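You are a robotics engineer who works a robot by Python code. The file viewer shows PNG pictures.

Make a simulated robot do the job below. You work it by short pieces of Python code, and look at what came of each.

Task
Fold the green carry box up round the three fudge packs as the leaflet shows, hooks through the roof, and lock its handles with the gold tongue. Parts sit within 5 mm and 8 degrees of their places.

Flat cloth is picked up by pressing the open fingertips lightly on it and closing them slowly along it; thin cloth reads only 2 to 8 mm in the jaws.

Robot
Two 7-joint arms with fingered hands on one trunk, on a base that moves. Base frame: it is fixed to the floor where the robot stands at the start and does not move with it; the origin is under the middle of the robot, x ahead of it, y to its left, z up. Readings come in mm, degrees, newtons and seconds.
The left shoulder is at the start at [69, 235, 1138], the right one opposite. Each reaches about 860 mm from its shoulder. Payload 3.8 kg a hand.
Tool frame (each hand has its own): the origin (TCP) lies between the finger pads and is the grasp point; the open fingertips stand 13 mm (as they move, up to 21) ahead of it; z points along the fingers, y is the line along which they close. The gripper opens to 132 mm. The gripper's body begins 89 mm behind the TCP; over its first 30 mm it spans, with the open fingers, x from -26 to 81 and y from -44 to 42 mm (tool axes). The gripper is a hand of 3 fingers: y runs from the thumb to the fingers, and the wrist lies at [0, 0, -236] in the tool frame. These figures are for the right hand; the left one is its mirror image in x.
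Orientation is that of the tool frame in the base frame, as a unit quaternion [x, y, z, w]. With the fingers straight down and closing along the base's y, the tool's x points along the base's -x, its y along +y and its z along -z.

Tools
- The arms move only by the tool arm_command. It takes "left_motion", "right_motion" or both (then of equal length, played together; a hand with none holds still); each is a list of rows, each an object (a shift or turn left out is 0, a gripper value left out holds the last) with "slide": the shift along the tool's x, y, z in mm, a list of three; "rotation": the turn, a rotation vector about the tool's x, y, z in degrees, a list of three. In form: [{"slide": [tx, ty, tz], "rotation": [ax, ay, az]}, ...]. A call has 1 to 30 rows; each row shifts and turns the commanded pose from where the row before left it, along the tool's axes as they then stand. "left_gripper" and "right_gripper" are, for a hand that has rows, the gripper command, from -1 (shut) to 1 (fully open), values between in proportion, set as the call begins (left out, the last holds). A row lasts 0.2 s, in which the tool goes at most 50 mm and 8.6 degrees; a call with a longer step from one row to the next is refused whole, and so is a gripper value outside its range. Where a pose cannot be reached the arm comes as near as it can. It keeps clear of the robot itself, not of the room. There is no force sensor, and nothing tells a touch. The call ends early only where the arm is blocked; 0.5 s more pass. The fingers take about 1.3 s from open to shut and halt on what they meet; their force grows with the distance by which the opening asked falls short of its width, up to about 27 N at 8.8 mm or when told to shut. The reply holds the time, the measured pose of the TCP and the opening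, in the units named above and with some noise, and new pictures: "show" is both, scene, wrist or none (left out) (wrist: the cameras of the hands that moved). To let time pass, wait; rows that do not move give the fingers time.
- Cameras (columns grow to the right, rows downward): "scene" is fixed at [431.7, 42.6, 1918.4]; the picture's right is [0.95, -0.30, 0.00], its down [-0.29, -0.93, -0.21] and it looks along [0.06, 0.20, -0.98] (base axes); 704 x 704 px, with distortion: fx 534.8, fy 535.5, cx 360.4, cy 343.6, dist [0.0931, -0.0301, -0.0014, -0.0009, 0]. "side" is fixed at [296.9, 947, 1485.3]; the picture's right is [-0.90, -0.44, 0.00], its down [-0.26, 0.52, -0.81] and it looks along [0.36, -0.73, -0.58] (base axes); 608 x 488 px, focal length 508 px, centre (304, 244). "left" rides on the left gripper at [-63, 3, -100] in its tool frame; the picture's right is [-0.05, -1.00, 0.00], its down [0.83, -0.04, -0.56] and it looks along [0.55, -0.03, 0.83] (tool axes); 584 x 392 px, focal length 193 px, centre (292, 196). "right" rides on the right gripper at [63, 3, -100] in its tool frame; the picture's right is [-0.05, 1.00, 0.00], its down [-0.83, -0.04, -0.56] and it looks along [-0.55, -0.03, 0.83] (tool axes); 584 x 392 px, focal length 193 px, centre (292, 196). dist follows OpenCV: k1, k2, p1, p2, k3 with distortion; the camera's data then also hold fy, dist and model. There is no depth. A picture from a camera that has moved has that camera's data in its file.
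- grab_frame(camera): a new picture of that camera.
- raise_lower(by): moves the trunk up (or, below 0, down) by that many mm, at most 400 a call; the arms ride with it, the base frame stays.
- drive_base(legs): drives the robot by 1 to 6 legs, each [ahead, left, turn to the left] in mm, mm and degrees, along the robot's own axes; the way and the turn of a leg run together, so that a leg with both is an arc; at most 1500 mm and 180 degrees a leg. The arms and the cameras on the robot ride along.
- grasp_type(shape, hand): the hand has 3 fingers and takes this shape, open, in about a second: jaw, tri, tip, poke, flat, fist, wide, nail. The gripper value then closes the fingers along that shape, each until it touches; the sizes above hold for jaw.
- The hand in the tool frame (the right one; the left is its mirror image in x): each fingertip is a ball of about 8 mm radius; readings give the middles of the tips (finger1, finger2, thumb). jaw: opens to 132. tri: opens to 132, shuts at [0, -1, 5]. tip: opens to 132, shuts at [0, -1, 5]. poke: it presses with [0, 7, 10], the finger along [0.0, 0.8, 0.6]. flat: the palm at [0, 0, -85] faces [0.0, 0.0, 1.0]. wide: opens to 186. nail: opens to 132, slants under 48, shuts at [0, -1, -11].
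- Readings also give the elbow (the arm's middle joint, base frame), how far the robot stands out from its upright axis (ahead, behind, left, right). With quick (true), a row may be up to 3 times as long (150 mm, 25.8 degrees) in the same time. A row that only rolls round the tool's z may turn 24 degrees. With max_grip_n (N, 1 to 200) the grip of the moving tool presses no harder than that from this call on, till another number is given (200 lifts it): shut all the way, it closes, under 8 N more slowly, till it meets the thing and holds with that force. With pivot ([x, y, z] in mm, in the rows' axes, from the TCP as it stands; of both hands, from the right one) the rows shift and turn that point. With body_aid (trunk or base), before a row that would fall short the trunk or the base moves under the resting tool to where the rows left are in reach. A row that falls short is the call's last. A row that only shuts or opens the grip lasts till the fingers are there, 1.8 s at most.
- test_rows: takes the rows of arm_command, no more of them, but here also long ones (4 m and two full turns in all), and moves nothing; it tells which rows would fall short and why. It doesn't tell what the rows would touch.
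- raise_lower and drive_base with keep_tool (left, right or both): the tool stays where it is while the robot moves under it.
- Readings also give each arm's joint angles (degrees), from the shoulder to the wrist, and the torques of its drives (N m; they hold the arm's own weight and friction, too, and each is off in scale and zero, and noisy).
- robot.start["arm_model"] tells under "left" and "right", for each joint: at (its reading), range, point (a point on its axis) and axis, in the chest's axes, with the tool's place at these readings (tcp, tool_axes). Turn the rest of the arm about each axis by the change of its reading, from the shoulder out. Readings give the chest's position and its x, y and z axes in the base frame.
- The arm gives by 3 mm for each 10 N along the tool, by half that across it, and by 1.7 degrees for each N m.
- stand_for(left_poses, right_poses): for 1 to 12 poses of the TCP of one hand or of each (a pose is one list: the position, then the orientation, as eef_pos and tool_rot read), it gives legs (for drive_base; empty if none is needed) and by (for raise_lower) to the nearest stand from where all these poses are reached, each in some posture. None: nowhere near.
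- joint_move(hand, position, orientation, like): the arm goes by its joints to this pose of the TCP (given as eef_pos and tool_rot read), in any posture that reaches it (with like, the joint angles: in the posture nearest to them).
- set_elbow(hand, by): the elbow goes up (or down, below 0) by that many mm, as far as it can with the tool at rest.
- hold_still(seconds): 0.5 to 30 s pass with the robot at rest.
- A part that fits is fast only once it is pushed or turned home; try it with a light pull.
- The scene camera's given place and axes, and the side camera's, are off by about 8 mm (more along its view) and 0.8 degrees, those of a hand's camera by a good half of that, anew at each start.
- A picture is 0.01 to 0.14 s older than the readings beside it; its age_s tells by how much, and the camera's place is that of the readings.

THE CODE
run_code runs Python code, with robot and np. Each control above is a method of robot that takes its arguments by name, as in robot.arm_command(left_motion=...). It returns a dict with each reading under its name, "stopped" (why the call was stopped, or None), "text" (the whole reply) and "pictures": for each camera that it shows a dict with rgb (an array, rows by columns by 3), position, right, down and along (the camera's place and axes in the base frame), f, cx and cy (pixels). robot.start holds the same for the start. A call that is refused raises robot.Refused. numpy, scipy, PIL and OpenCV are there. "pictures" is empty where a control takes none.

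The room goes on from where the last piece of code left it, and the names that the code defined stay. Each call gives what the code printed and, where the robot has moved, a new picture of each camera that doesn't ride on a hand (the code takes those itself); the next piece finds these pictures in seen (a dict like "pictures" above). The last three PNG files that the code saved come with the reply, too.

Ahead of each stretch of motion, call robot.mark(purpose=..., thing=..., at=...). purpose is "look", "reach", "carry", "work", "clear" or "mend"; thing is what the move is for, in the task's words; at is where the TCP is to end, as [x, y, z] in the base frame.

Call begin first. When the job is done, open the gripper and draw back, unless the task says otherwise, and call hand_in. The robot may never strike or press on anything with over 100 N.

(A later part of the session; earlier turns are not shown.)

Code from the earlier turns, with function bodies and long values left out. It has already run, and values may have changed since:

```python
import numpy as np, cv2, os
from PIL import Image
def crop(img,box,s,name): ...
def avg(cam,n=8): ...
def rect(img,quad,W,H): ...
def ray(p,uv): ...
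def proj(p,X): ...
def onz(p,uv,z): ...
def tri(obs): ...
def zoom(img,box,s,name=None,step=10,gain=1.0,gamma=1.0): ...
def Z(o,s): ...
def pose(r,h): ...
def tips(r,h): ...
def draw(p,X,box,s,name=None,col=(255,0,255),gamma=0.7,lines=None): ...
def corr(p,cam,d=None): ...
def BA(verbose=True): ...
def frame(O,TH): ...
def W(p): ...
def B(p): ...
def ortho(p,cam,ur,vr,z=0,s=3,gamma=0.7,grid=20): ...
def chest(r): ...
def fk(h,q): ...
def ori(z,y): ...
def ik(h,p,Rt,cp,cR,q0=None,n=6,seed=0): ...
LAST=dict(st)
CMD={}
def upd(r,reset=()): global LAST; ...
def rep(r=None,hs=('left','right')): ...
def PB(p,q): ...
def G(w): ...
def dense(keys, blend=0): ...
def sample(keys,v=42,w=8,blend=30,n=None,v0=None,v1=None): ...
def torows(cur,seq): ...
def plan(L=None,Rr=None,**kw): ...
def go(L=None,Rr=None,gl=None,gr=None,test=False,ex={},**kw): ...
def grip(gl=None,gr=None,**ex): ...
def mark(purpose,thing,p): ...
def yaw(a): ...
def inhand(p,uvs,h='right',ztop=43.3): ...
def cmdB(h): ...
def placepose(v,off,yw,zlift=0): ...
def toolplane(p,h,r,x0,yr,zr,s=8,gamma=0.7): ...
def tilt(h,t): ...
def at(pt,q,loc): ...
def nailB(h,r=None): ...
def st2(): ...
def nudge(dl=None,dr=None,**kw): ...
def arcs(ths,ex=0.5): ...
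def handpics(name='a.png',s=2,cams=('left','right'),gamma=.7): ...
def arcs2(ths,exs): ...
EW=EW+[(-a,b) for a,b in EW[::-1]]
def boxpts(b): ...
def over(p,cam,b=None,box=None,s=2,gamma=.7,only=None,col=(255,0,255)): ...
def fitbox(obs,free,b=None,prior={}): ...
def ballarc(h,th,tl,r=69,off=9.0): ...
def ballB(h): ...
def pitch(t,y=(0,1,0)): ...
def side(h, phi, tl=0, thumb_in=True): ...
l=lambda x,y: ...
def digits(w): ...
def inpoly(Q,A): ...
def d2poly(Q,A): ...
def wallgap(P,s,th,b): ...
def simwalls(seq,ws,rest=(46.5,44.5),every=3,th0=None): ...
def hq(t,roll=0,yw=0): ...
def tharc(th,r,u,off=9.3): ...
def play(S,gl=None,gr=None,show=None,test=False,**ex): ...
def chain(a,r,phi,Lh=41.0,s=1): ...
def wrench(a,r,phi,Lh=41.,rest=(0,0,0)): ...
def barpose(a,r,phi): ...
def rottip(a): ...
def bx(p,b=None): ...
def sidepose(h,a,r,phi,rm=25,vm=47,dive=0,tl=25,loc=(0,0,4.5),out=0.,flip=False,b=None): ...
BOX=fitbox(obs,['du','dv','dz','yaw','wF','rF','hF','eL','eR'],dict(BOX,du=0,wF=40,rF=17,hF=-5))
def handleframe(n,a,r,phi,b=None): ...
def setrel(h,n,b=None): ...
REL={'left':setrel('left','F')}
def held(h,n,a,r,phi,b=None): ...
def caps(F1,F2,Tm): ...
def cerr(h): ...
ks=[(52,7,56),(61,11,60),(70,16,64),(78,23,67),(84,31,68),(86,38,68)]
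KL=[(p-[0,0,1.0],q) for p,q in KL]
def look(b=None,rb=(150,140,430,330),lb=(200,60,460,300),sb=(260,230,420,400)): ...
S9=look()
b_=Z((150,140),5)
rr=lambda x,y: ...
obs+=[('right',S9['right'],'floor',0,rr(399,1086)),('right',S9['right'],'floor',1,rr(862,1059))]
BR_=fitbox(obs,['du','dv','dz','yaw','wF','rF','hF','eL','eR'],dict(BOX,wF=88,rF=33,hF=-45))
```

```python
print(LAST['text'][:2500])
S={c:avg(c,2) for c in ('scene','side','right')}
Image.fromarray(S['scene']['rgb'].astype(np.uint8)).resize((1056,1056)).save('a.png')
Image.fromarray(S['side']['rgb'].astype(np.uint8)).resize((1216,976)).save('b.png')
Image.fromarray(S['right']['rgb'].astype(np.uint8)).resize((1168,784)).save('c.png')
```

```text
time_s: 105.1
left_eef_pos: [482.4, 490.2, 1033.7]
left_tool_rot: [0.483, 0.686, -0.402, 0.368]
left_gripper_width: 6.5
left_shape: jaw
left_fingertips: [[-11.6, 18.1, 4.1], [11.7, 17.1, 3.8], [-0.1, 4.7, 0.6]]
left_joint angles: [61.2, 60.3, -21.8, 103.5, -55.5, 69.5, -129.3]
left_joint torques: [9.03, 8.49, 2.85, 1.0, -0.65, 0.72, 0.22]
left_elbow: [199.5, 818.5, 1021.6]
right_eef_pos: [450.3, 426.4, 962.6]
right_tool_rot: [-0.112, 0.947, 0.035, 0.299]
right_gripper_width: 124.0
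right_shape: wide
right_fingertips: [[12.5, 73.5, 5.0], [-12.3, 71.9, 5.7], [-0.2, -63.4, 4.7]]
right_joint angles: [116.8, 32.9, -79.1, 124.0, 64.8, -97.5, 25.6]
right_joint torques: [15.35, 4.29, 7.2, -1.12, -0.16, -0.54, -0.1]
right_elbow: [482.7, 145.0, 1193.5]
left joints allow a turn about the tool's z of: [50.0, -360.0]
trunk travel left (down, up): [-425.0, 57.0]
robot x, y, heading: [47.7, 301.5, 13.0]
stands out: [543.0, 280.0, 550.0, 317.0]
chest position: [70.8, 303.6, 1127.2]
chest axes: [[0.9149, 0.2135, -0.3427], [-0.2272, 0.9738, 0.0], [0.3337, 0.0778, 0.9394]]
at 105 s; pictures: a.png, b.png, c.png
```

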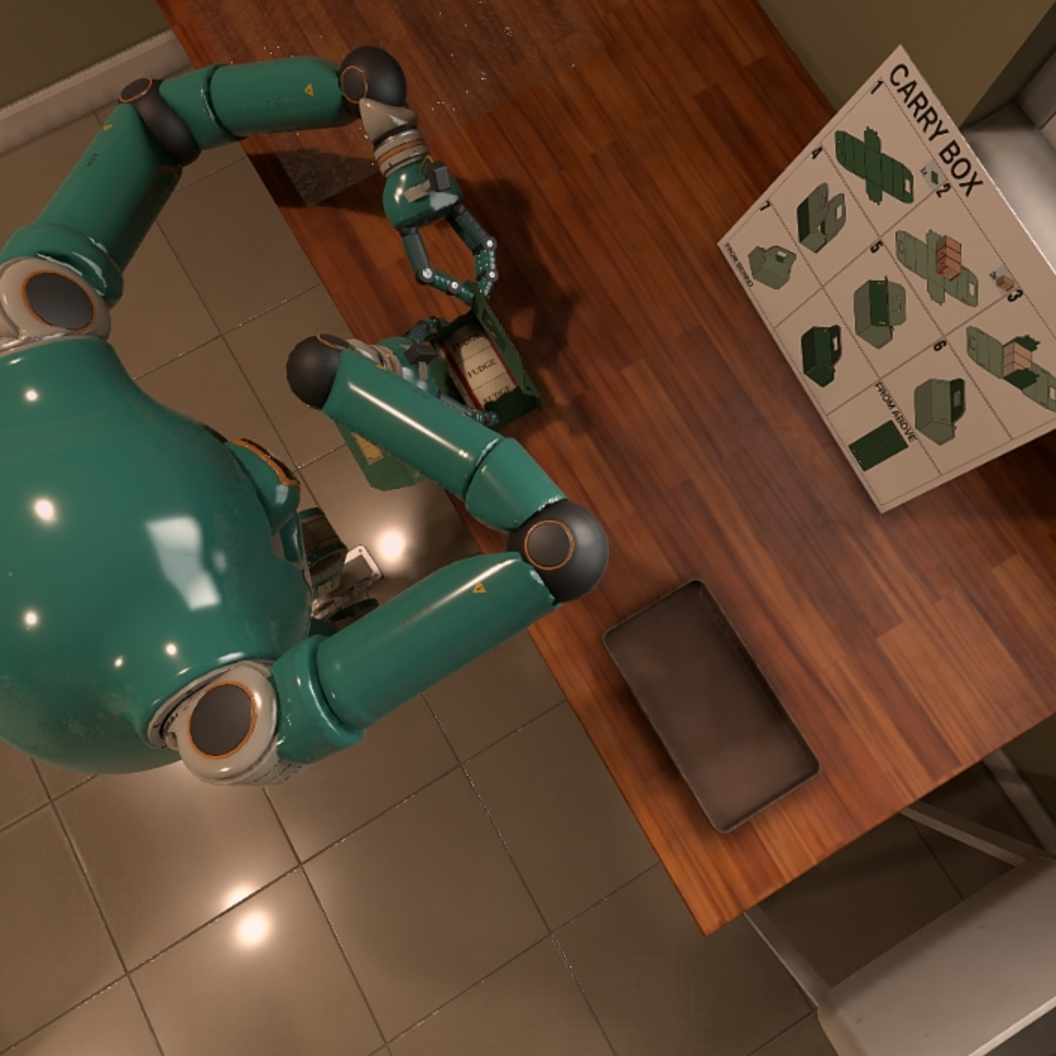

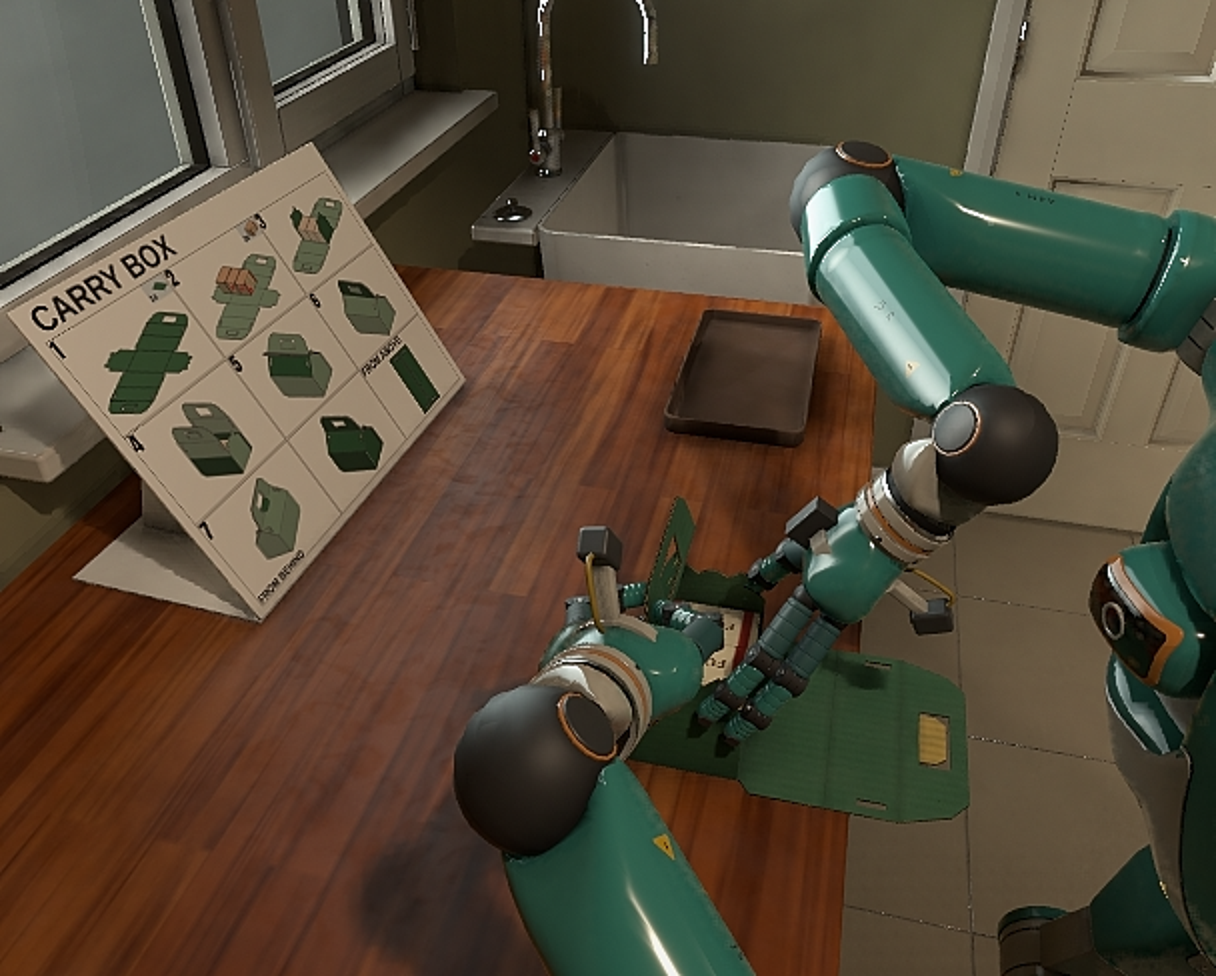

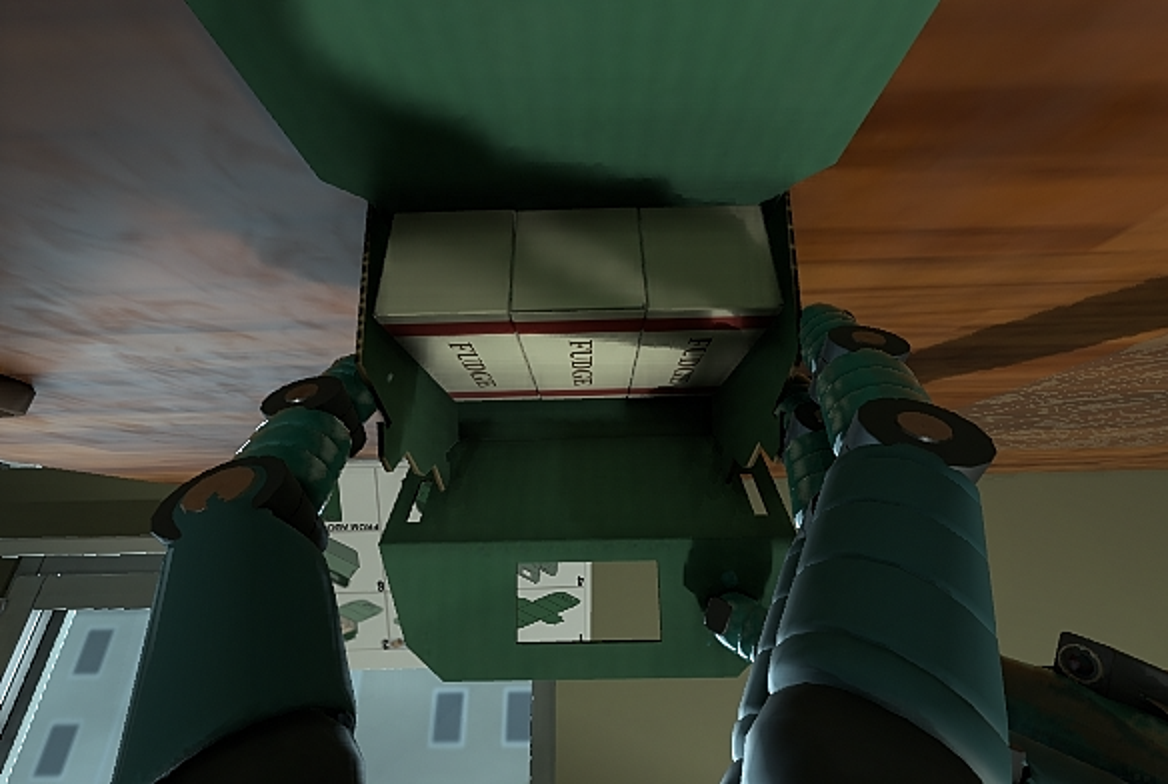

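```python
mark('work','end walls held upright under the far roof',cmdB('right')[0]+[0,4.3,0])
r=nudge(dr=np.array([0,4.3,0]),gr=136,n=3,ex=dict(max_grip_n=8))
print(LAST['right_fingertips'],LAST['left_fingertips']); rep()
b=dict(BR_); b.update(eL=90,eR=90)
S=look(b)
```

```text
t 106.1 stopped None
right: B[-28.6   4.7  59.6] z[0.57, -0.0, -0.82] y[-0.0, 1.0, -0.0] w 132.6 J [117.1  32.1 -79.  123.2  65.1 -97.7  25.6] err [0.9 0.9 2.6] 0.2
[[11.9, 77.1, 3.8], [-11.8, 75.9, 5.1], [0.0, -71.1, 6.0]] [[-11.6, 18.1, 4.1], [11.7, 17.1, 3.8], [-0.1, 4.7, 0.6]]
t 106.1 stopped None
left: B[ 16.   55.  129.4] z[-0.1, -0.91, -0.41] y[0.98, -0.02, -0.2] w 6.4 J [  61.2   60.3  -21.9  103.4  -55.4   69.6 -129.3] err [-2.8  0.9  4.7] 0.5
right: B[-28.6   4.7  59.6] z[0.57, -0.0, -0.82] y[-0.0, 1.0, -0.0] w 132.6 J [117.1  32.1 -79.  123.2  65.1 -97.7  25.6] err [0.9 0.9 2.6] 0.2
at 106 s; pictures: scene, side, a.png, b.png, c.png
```

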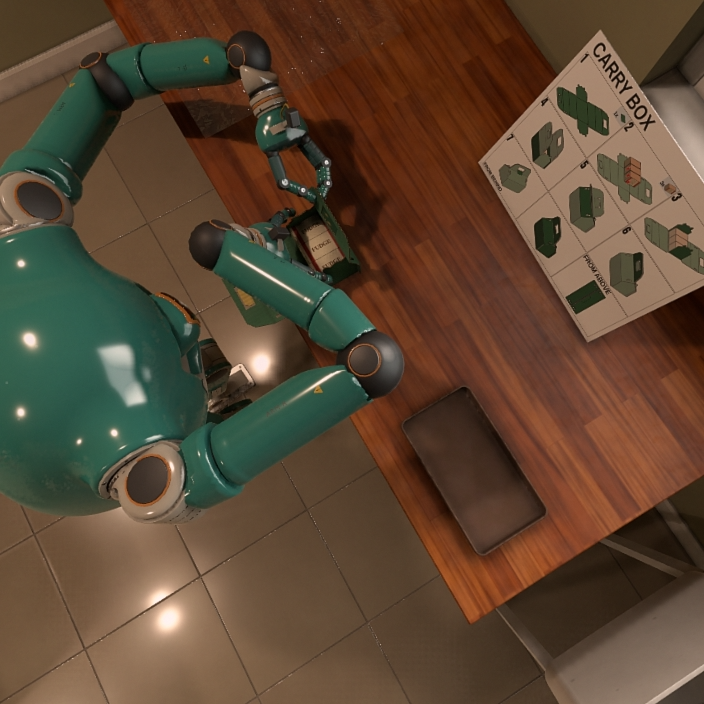

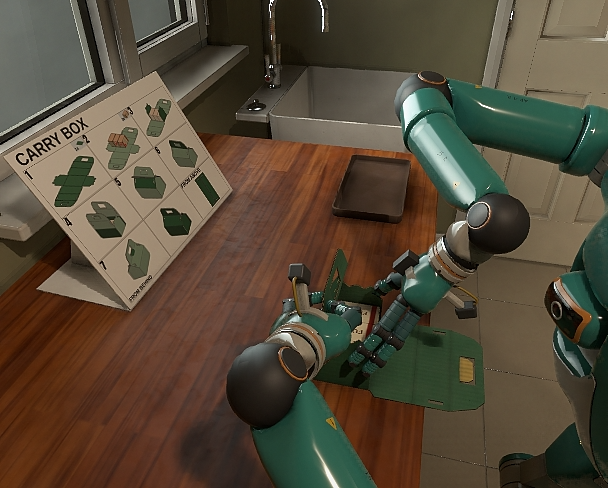

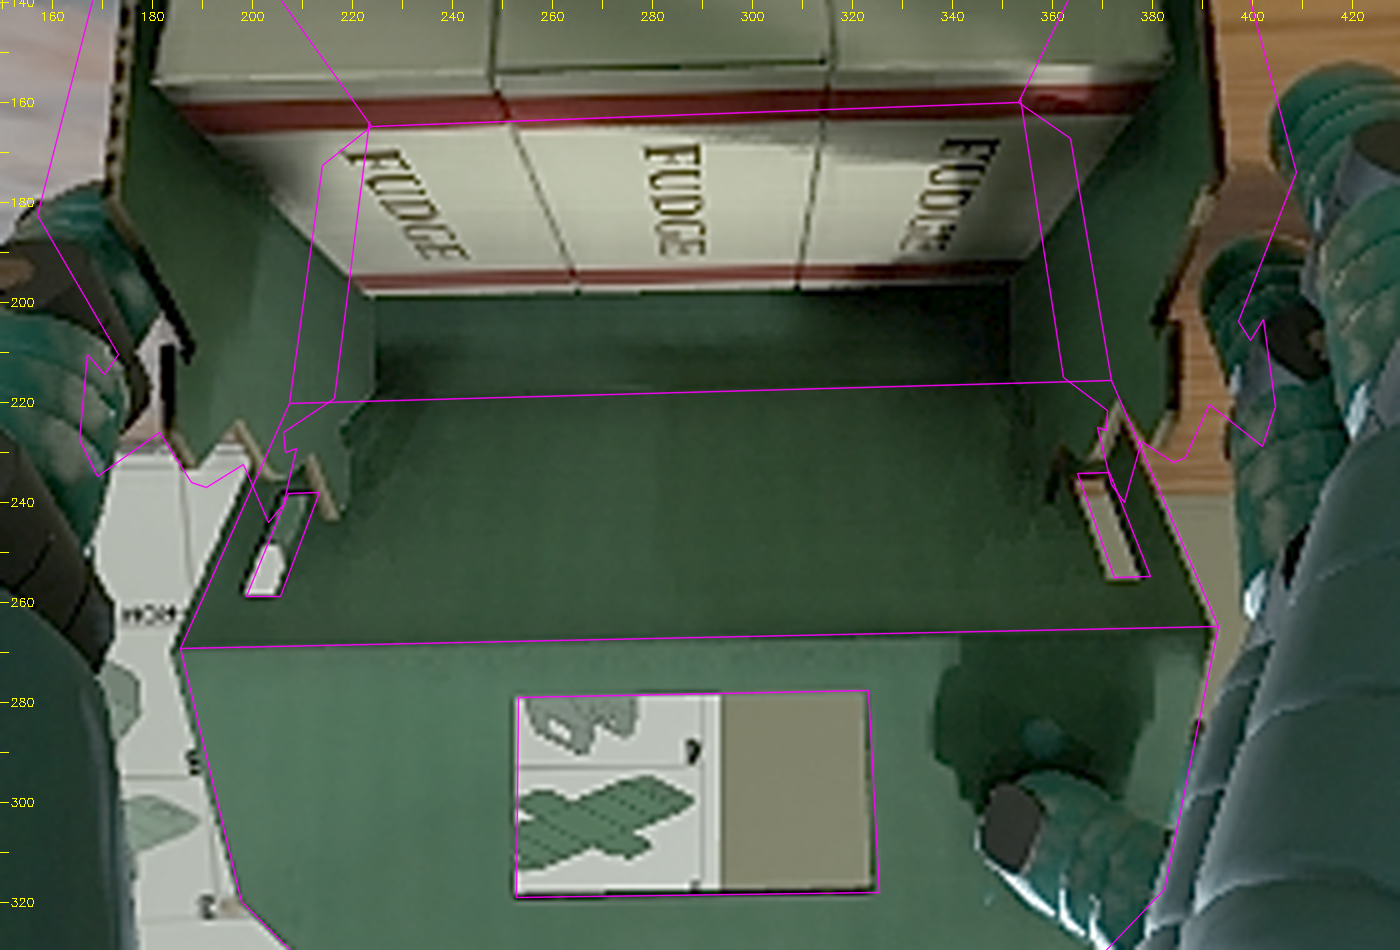

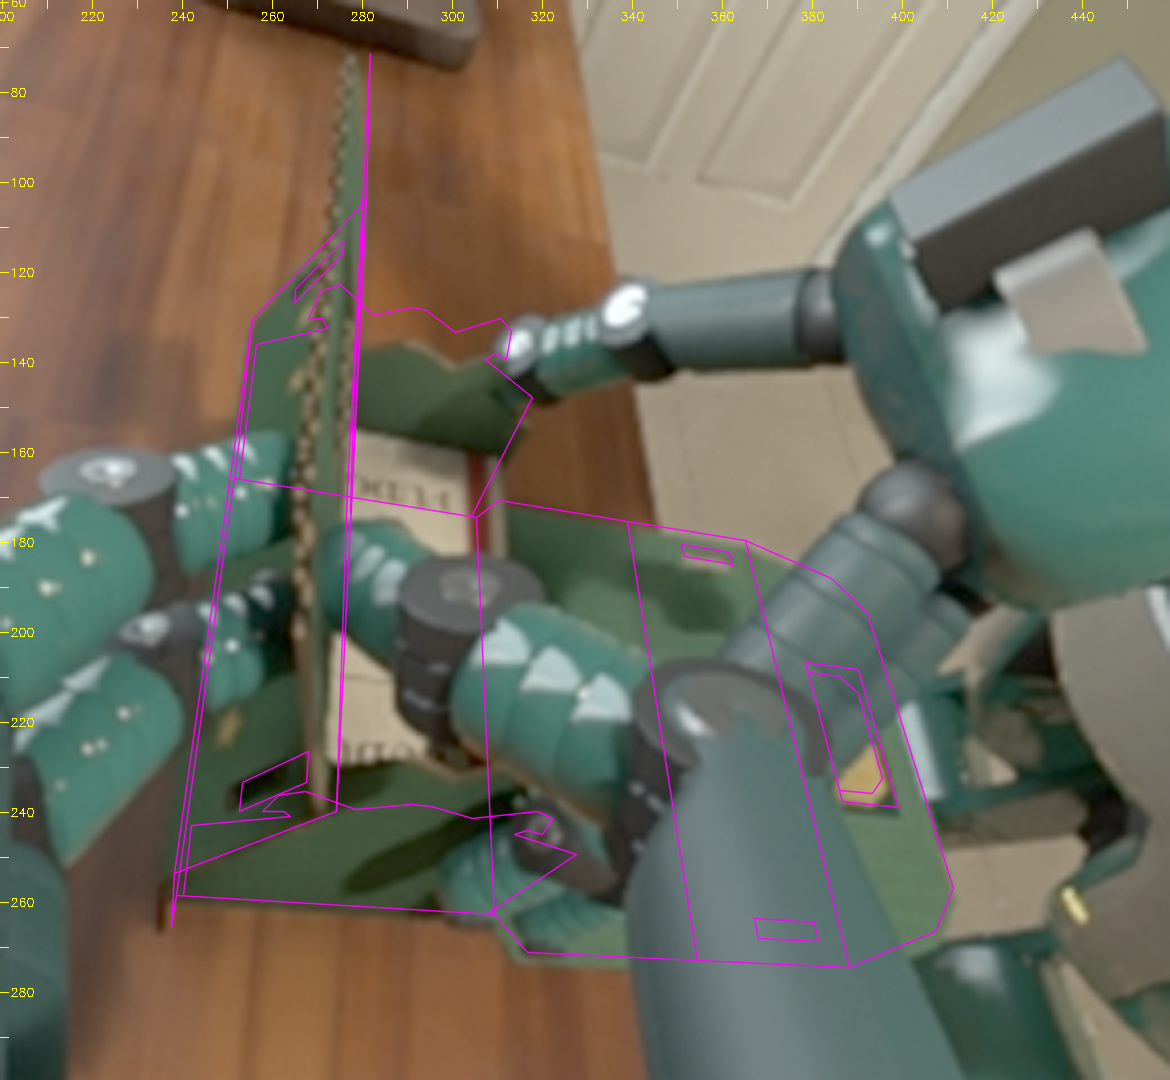

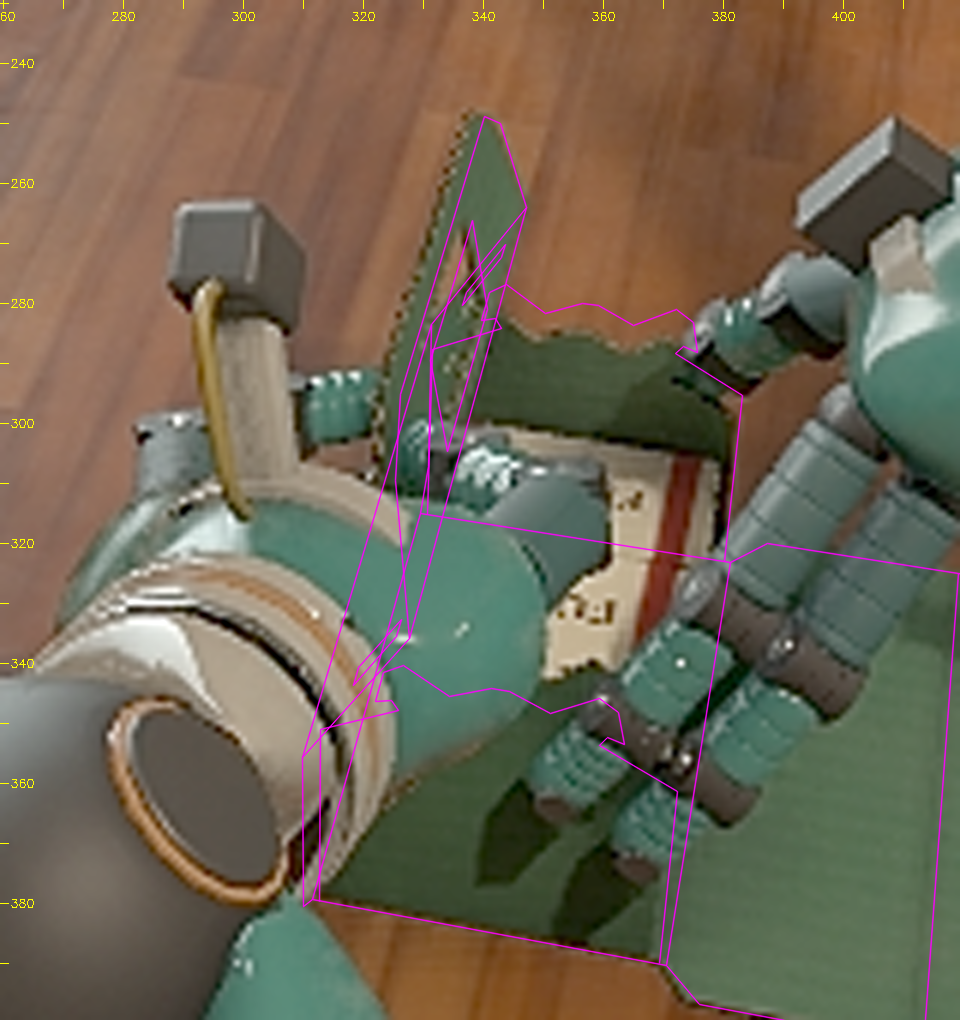

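```python
BOX.update(BR_); BOX.update(wF=89.8,rF=28.7,hF=-40)
REL['left']=setrel('left','F'); print(REL['left'][0])
def tgt(h,n,a,ab,phi):
    p,q=held(h,n,a,ab-a,phi); return p-cerr(h),q*(pose(LAST,h)[1].inv()*CMD[h][1])
t=tgt('left','F',85.5,125,78.5); print(t[0],cmdB('left')[0],np.degrees((t[1].inv()*cmdB('left')[1]).magnitude()))
mark('work','far roof onto the hooks',t[0])
r=go(L=[t],n=3)
b=dict(BOX); b.update(eL=90,eR=90,wF=85.5,rF=39.5,hF=78.5-125)
S=look(b)
```

```text
[26.8 51.4  7.5]
[ 18.4  54.1 121.5] [ 18.7  54.1 124.7] 3.0005292854401115e-14
t 107.0 stopped None
left: B[ 16.1  54.3 126.1] z[-0.1, -0.91, -0.41] y[0.98, -0.02, -0.2] w 6.1 J [  61.    60.   -22.   103.3  -55.6   69.5 -129.6] err [-2.3  0.2  4.6] 0.4
at 107 s; pictures: scene, side, a.png, b.png, c.png
```

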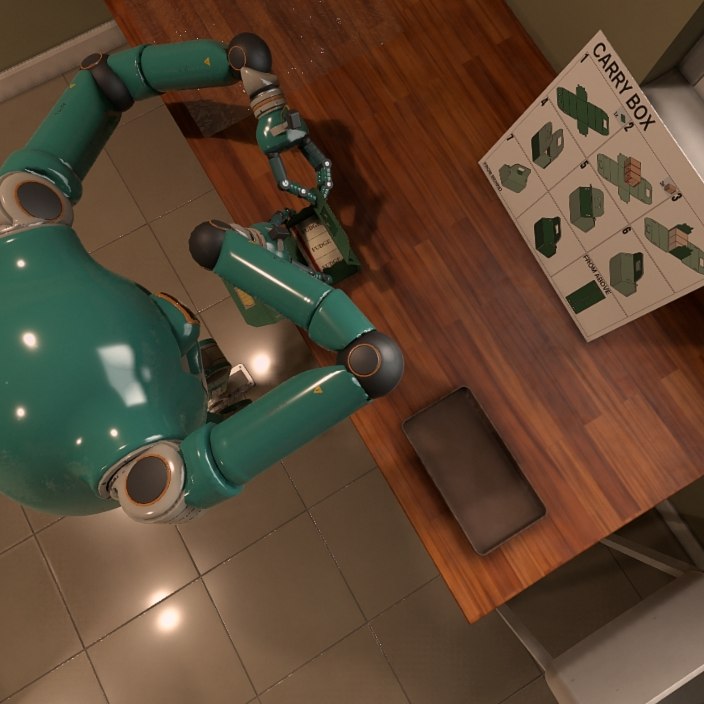

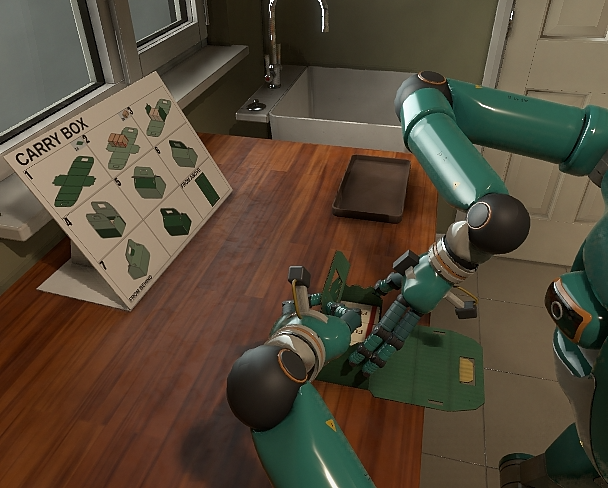

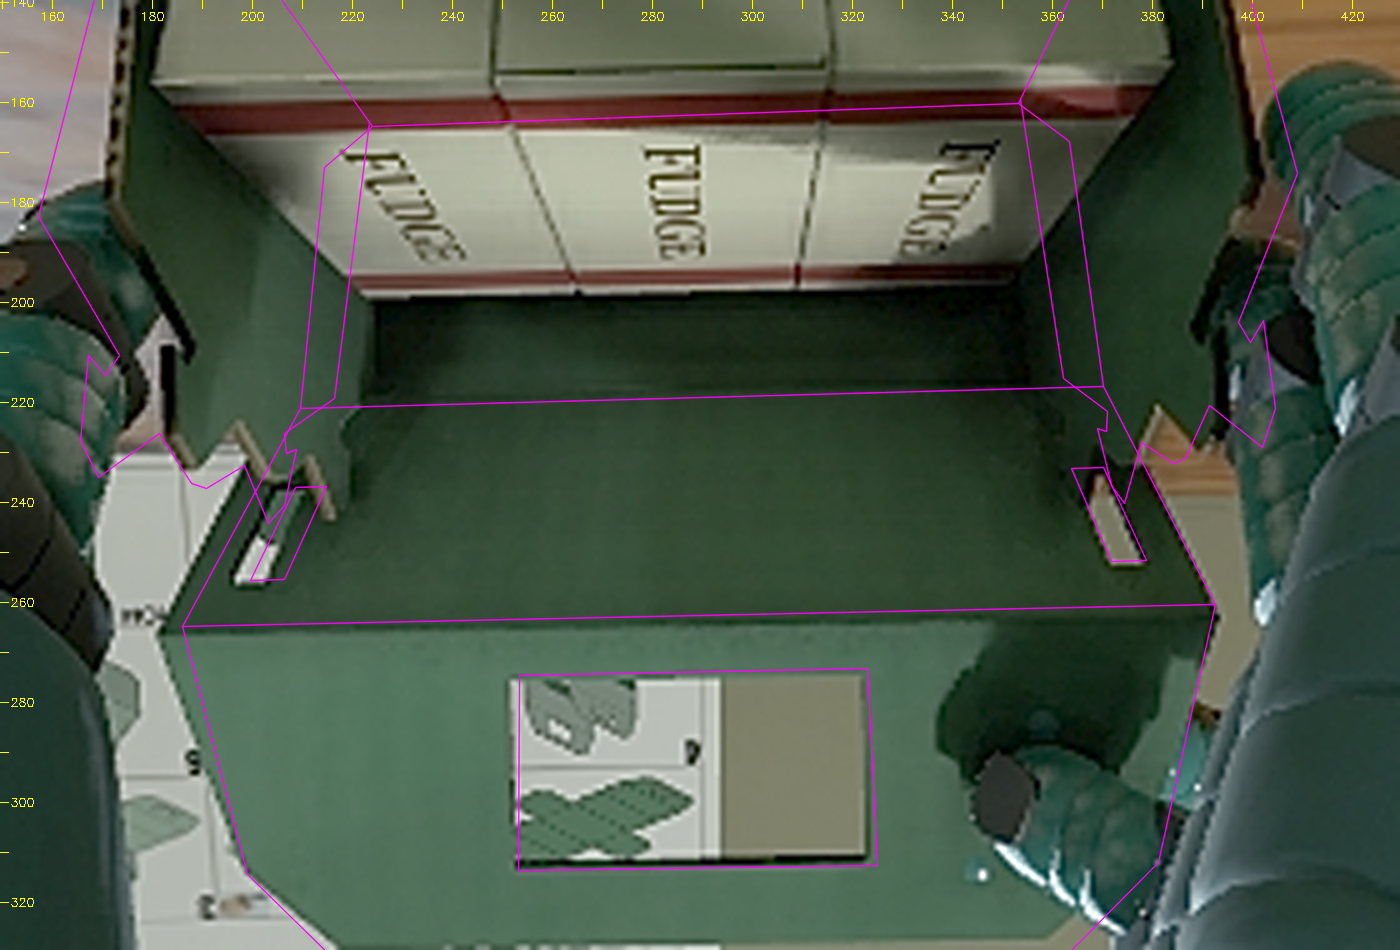

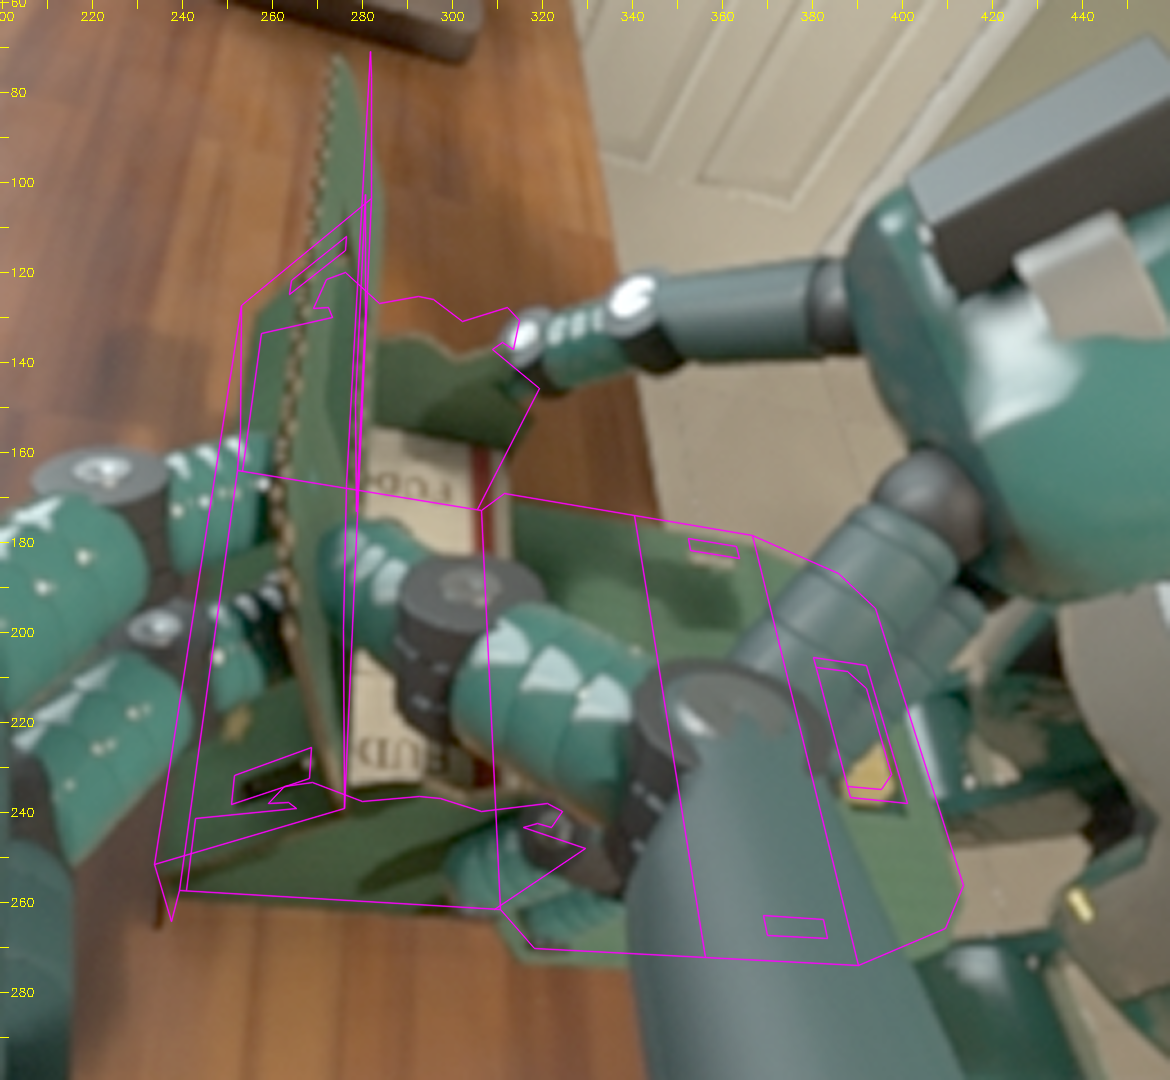

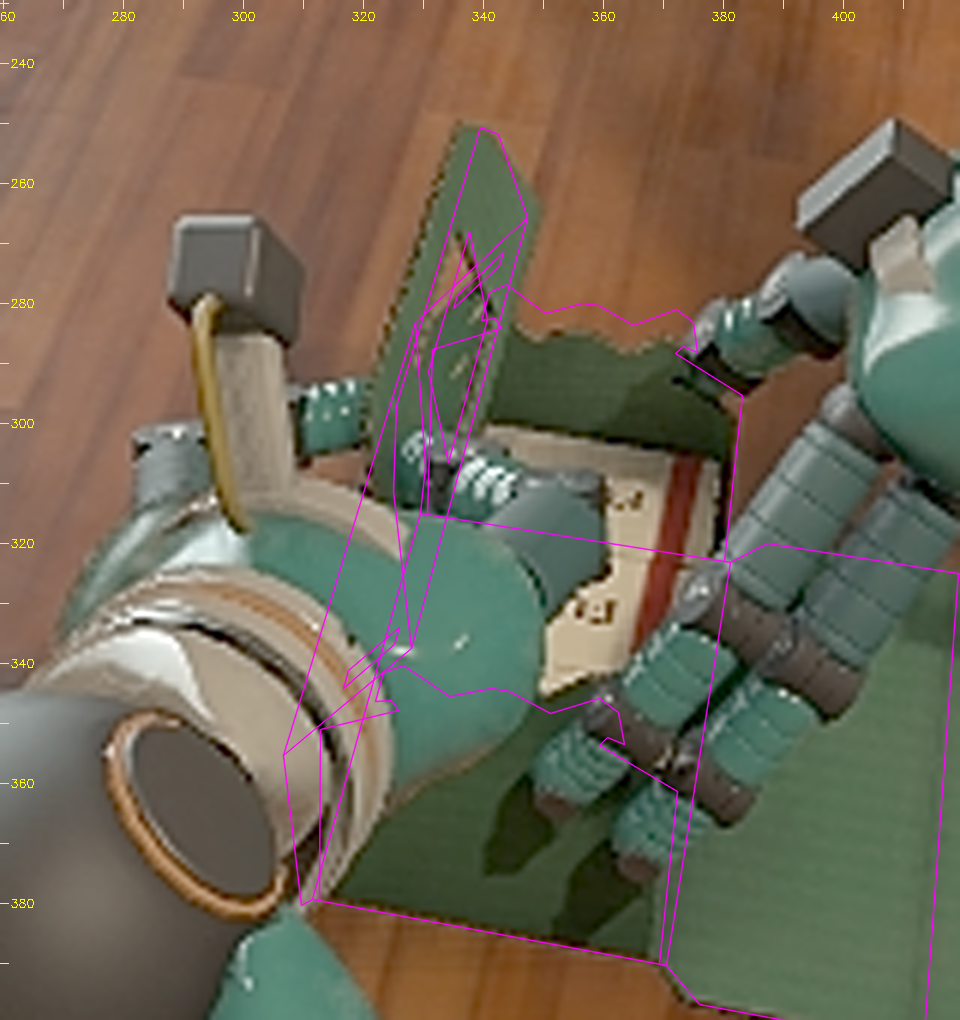

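```python
S={c:avg(c,5) for c in ('right','left')}
zoom(S['right']['rgb'],(160,165,250,275),10,'a.png',gamma=.5)
zoom(S['right']['rgb'],(335,165,425,275),10,'b.png',gamma=.5)
zoom(S['left']['rgb'],(220,60,340,280),5,'c.png',gamma=.6)
print(np.round(EW,1)); print(LAST['right_fingertips'],LAST['left_fingertips'])
```

```text
[[ 41.    0. ]
 [ 41.   60. ]
 [ 22.8  70.6]
 [ 24.6  73.6]
 [ 28.3  72.2]
 [ 26.5  82. ]
 [ 22.   85.5]
 [ 11.5  78. ]
 [  2.   83. ]
 [ -2.   83. ]
 [-11.5  78. ]
 [-22.   85.5]
 [-26.5  82. ]
 [-28.3  72.2]
 [-24.6  73.6]
 [-22.8  70.6]
 [-41.   60. ]
 [-41.    0. ]]
[[11.9, 77.1, 3.8], [-12.4, 73.6, 5.1], [0.0, -71.1, 6.0]] [[-12.3, 19.3, 4.9], [12.0, 14.8, 4.7], [-0.1, 4.7, 0.6]]
at 107 s; pictures: a.png, b.png, c.png
```

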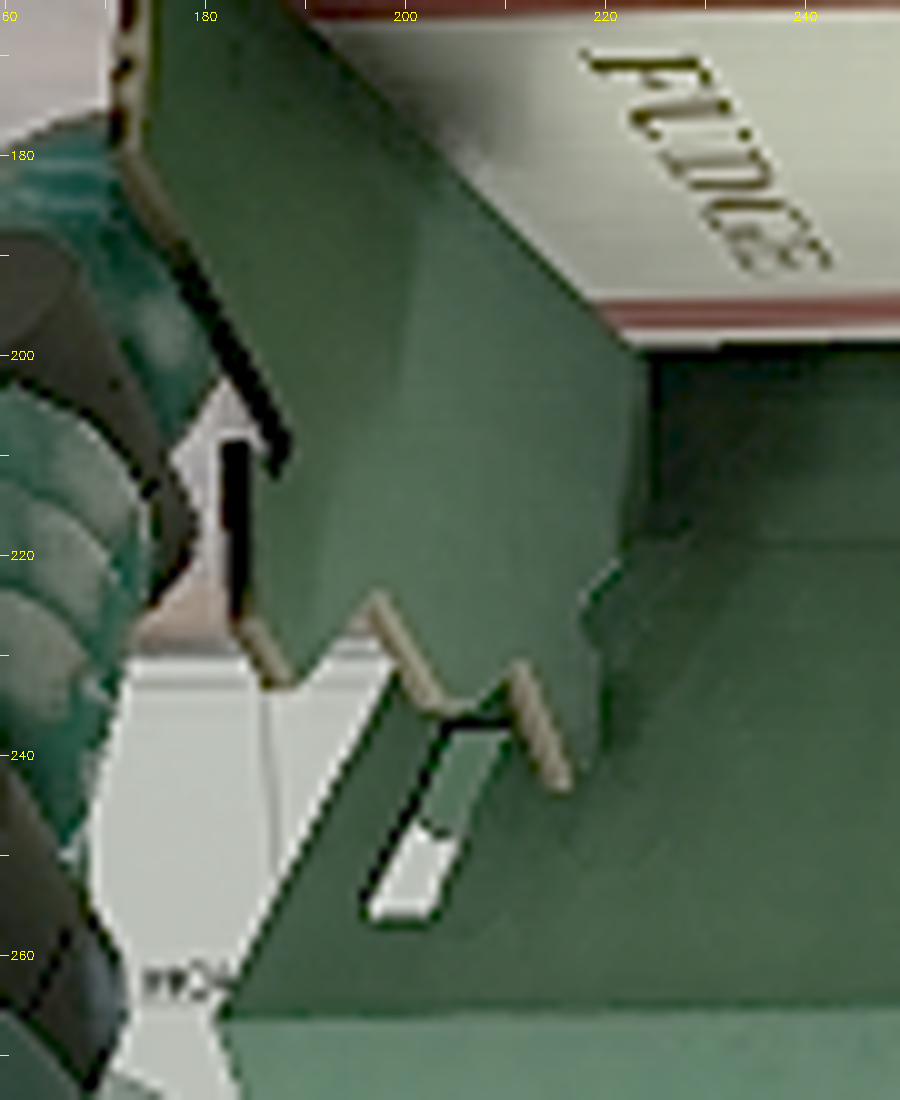

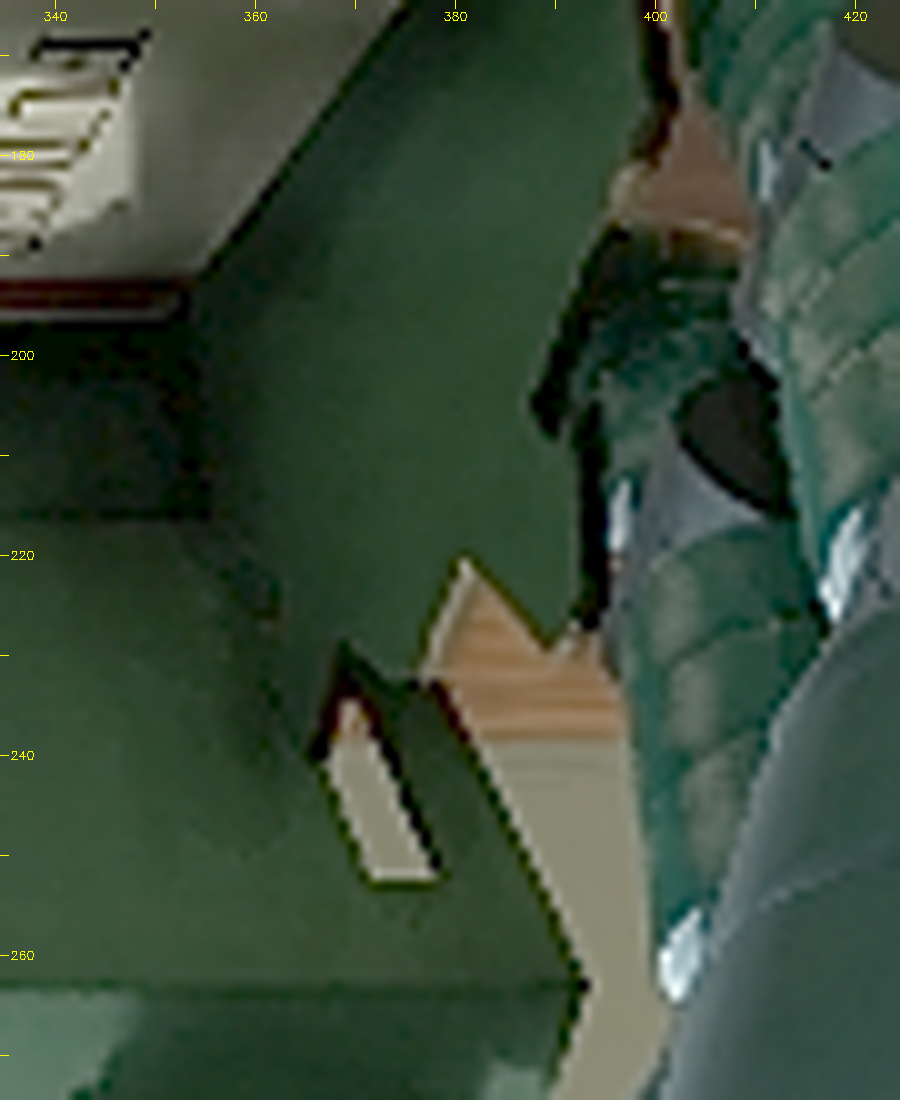

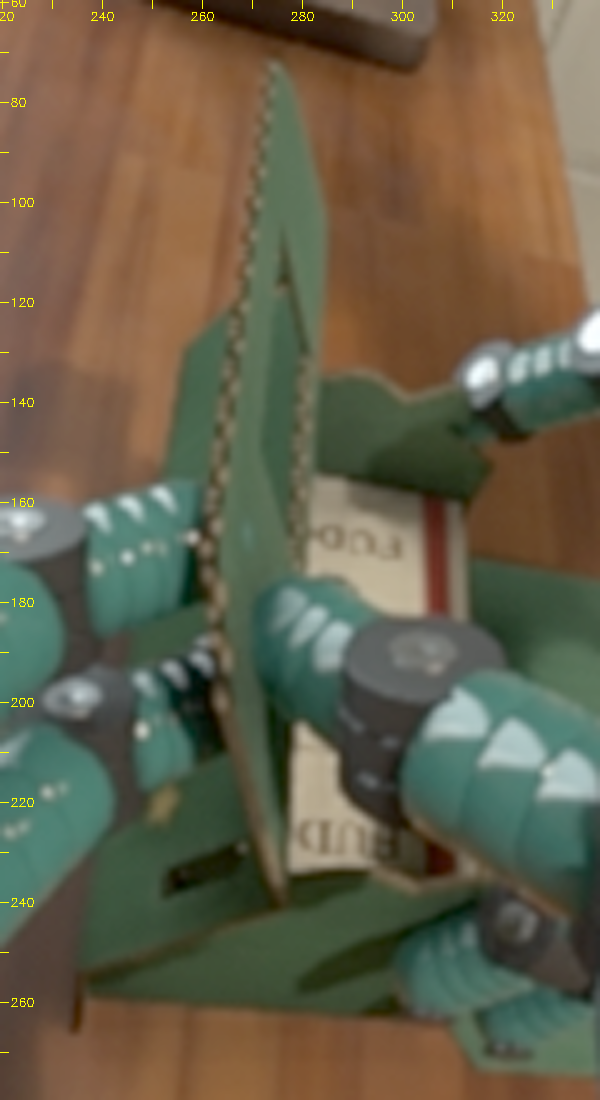

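```python
za=Z((160,165),10); zb=Z((335,165),10); zc=Z((220,60),5)
Pr,Pl=S['right'],S['left']
obsR=[('right',Pr,k,i,za(*uv)) for k,i,uv in [('eR',16,(122,150)),('eR',11,(282,690)),('eR',10,(377,592)),('eR',7,(520,662)),('eR',6,(565,792)),('sFR',0,(512,725)),('sFR',1,(435,918)),('sFR',2,(365,918)),('sFR',3,(445,722)),('rF',2,(222,1017))]]
obsR+=[('right',Pr,k,i,zb(*uv)) for k,i,uv in [('eL',16,(668,125)),('eL',11,(550,655)),('eL',10,(463,555)),('eL',7,(345,650)),('eL',6,(315,760)),('sFL',1,(368,882)),('sFL',2,(442,880)),('rF',1,(585,985))]]
z5=Z((150,140),5)
obsR+=[('right',Pr,'oF',i,z5(*uv)) for i,uv in [(0,(866,675)),(1,(868,862)),(2,(514,866)),(3,(511,679))]]
obsL=[('left',Pl,k,i,zc(*uv)) for k,i,uv in [('rF',2,(327,220)),('rF',1,(283,908)),('rF',0,(83,975)),('rF',3,(183,350))]]
b1=fitbox(obsR,['du','dv','dz','yaw','eL','eR','wF','rF','hF'],b,prior=dict(du=2,dz=1))
b2=fitbox(obsR+obsL,['du','dv','dz','yaw','eL','eR','wF','rF','hF'],b,prior=dict(du=2,dz=1))
print(B(tips(LAST,'right')))
```

```text
{'du': -1.5, 'dv': 3.6, 'dz': -2.4, 'yaw': -1.8, 'eL': 94.4, 'eR': 98.0, 'wF': 88.9, 'rF': 34.6, 'hF': -53.2} res [ 0.3  0.6  0.5 -0.6 -0.5  0.7 -0.7  0.4  0.1 -0.8  0.4 -0.2 -0.4  0.  -0.5  0.2  0.8  0.2 -0.2  0.  -0.4 -1.   1.  -0.2  0.6  1.5 -0.4 -0.9 -1.3  0.1  0.3
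  0.2  0.   0.3 -0.4 -1.  -0.3 -0.1  0.2 -0.3  0.1  0.3  0.2  0.5 -0.1  0.2]
{'du': -1.2, 'dv': 3.7, 'dz': -2.6, 'yaw': -1.6, 'eL': 94.3, 'eR': 97.8, 'wF': 88.9, 'rF': 34.4, 'hF': -52.4} res [ 0.4  0.8  0.4 -0.7 -0.5  0.7 -0.7  0.4  0.1 -0.9  0.9 -0.3  0.1 -0.   0.   0.1  1.2  0.2  0.4  0.  -0.6 -1.2  1.  -0.5  0.7  1.3 -0.3 -1.1 -1.2 -0.1  0.3
  0.2 -0.   0.2 -0.5 -1.  -0.3 -0.2  0.3 -0.2  0.4  0.3  0.5  0.4  1.3 -0.1  0.6 -2.9 -0.3 -4.1  1.6 -2.   0.   0.1]
[[-36.6  81.9  49.2]
 [-16.   78.5  62.1]
 [-25.2 -66.2  54.7]]
at 107 s; pictures: none, as the robot has not moved
```

```python
BOX.update(b2)
mark('work','far roof onto the hooks',cmdB('left')[0]+[2,0,-2])
r=nudge(dl=np.array([2,0,-2.]),dr=np.array([0,-1.5,0]),gr=148,n=3)
print(LAST['right_fingertips'],LAST['left_fingertips'])
def hk(b=None):
    S={c:avg(c,4) for c in ('right','left')}
    A=over(S['right'],'right',b,box=(150,165,250,290),s=8,gamma=.5); Bb=over(S['right'],'right',b,box=(335,165,435,290),s=8,gamma=.5)
    Image.fromarray(np.hstack([A,Bb])).save('a.png')
    Image.fromarray(over(S['left'],'left',b,box=(210,50,350,280),s=5,gamma=.6)).save('b.png')
    return S
b=dict(BOX); b.update(eL=90,eR=90,wF=86.5,rF=39.5,hF=70-126)
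S=hk(b)
```

```text
t 108.8 stopped None
left: B[ 18.8  54.4 124.4] z[-0.1, -0.91, -0.41] y[0.98, -0.02, -0.2] w 5.8 J [  61.2   59.8  -22.3  102.7  -55.8   69.7 -129.9] err [-1.6  0.3  4.9] 0.4
right: B[-29.9   3.   59.1] z[0.58, -0.0, -0.82] y[-0.0, 1.0, -0.0] w 147.8 J [117.   32.3 -79.  123.6  65.  -97.7  25.7] err [-0.4  0.7  2.1] 0.3
[[12.1, 81.8, 0.0], [-12.3, 81.8, 0.3], [0.4, -83.0, -1.2]] [[-12.3, 19.3, 4.9], [11.4, 16.7, 4.9], [-0.1, 4.7, 0.6]]
at 109 s; pictures: scene, side, a.png, b.png
```

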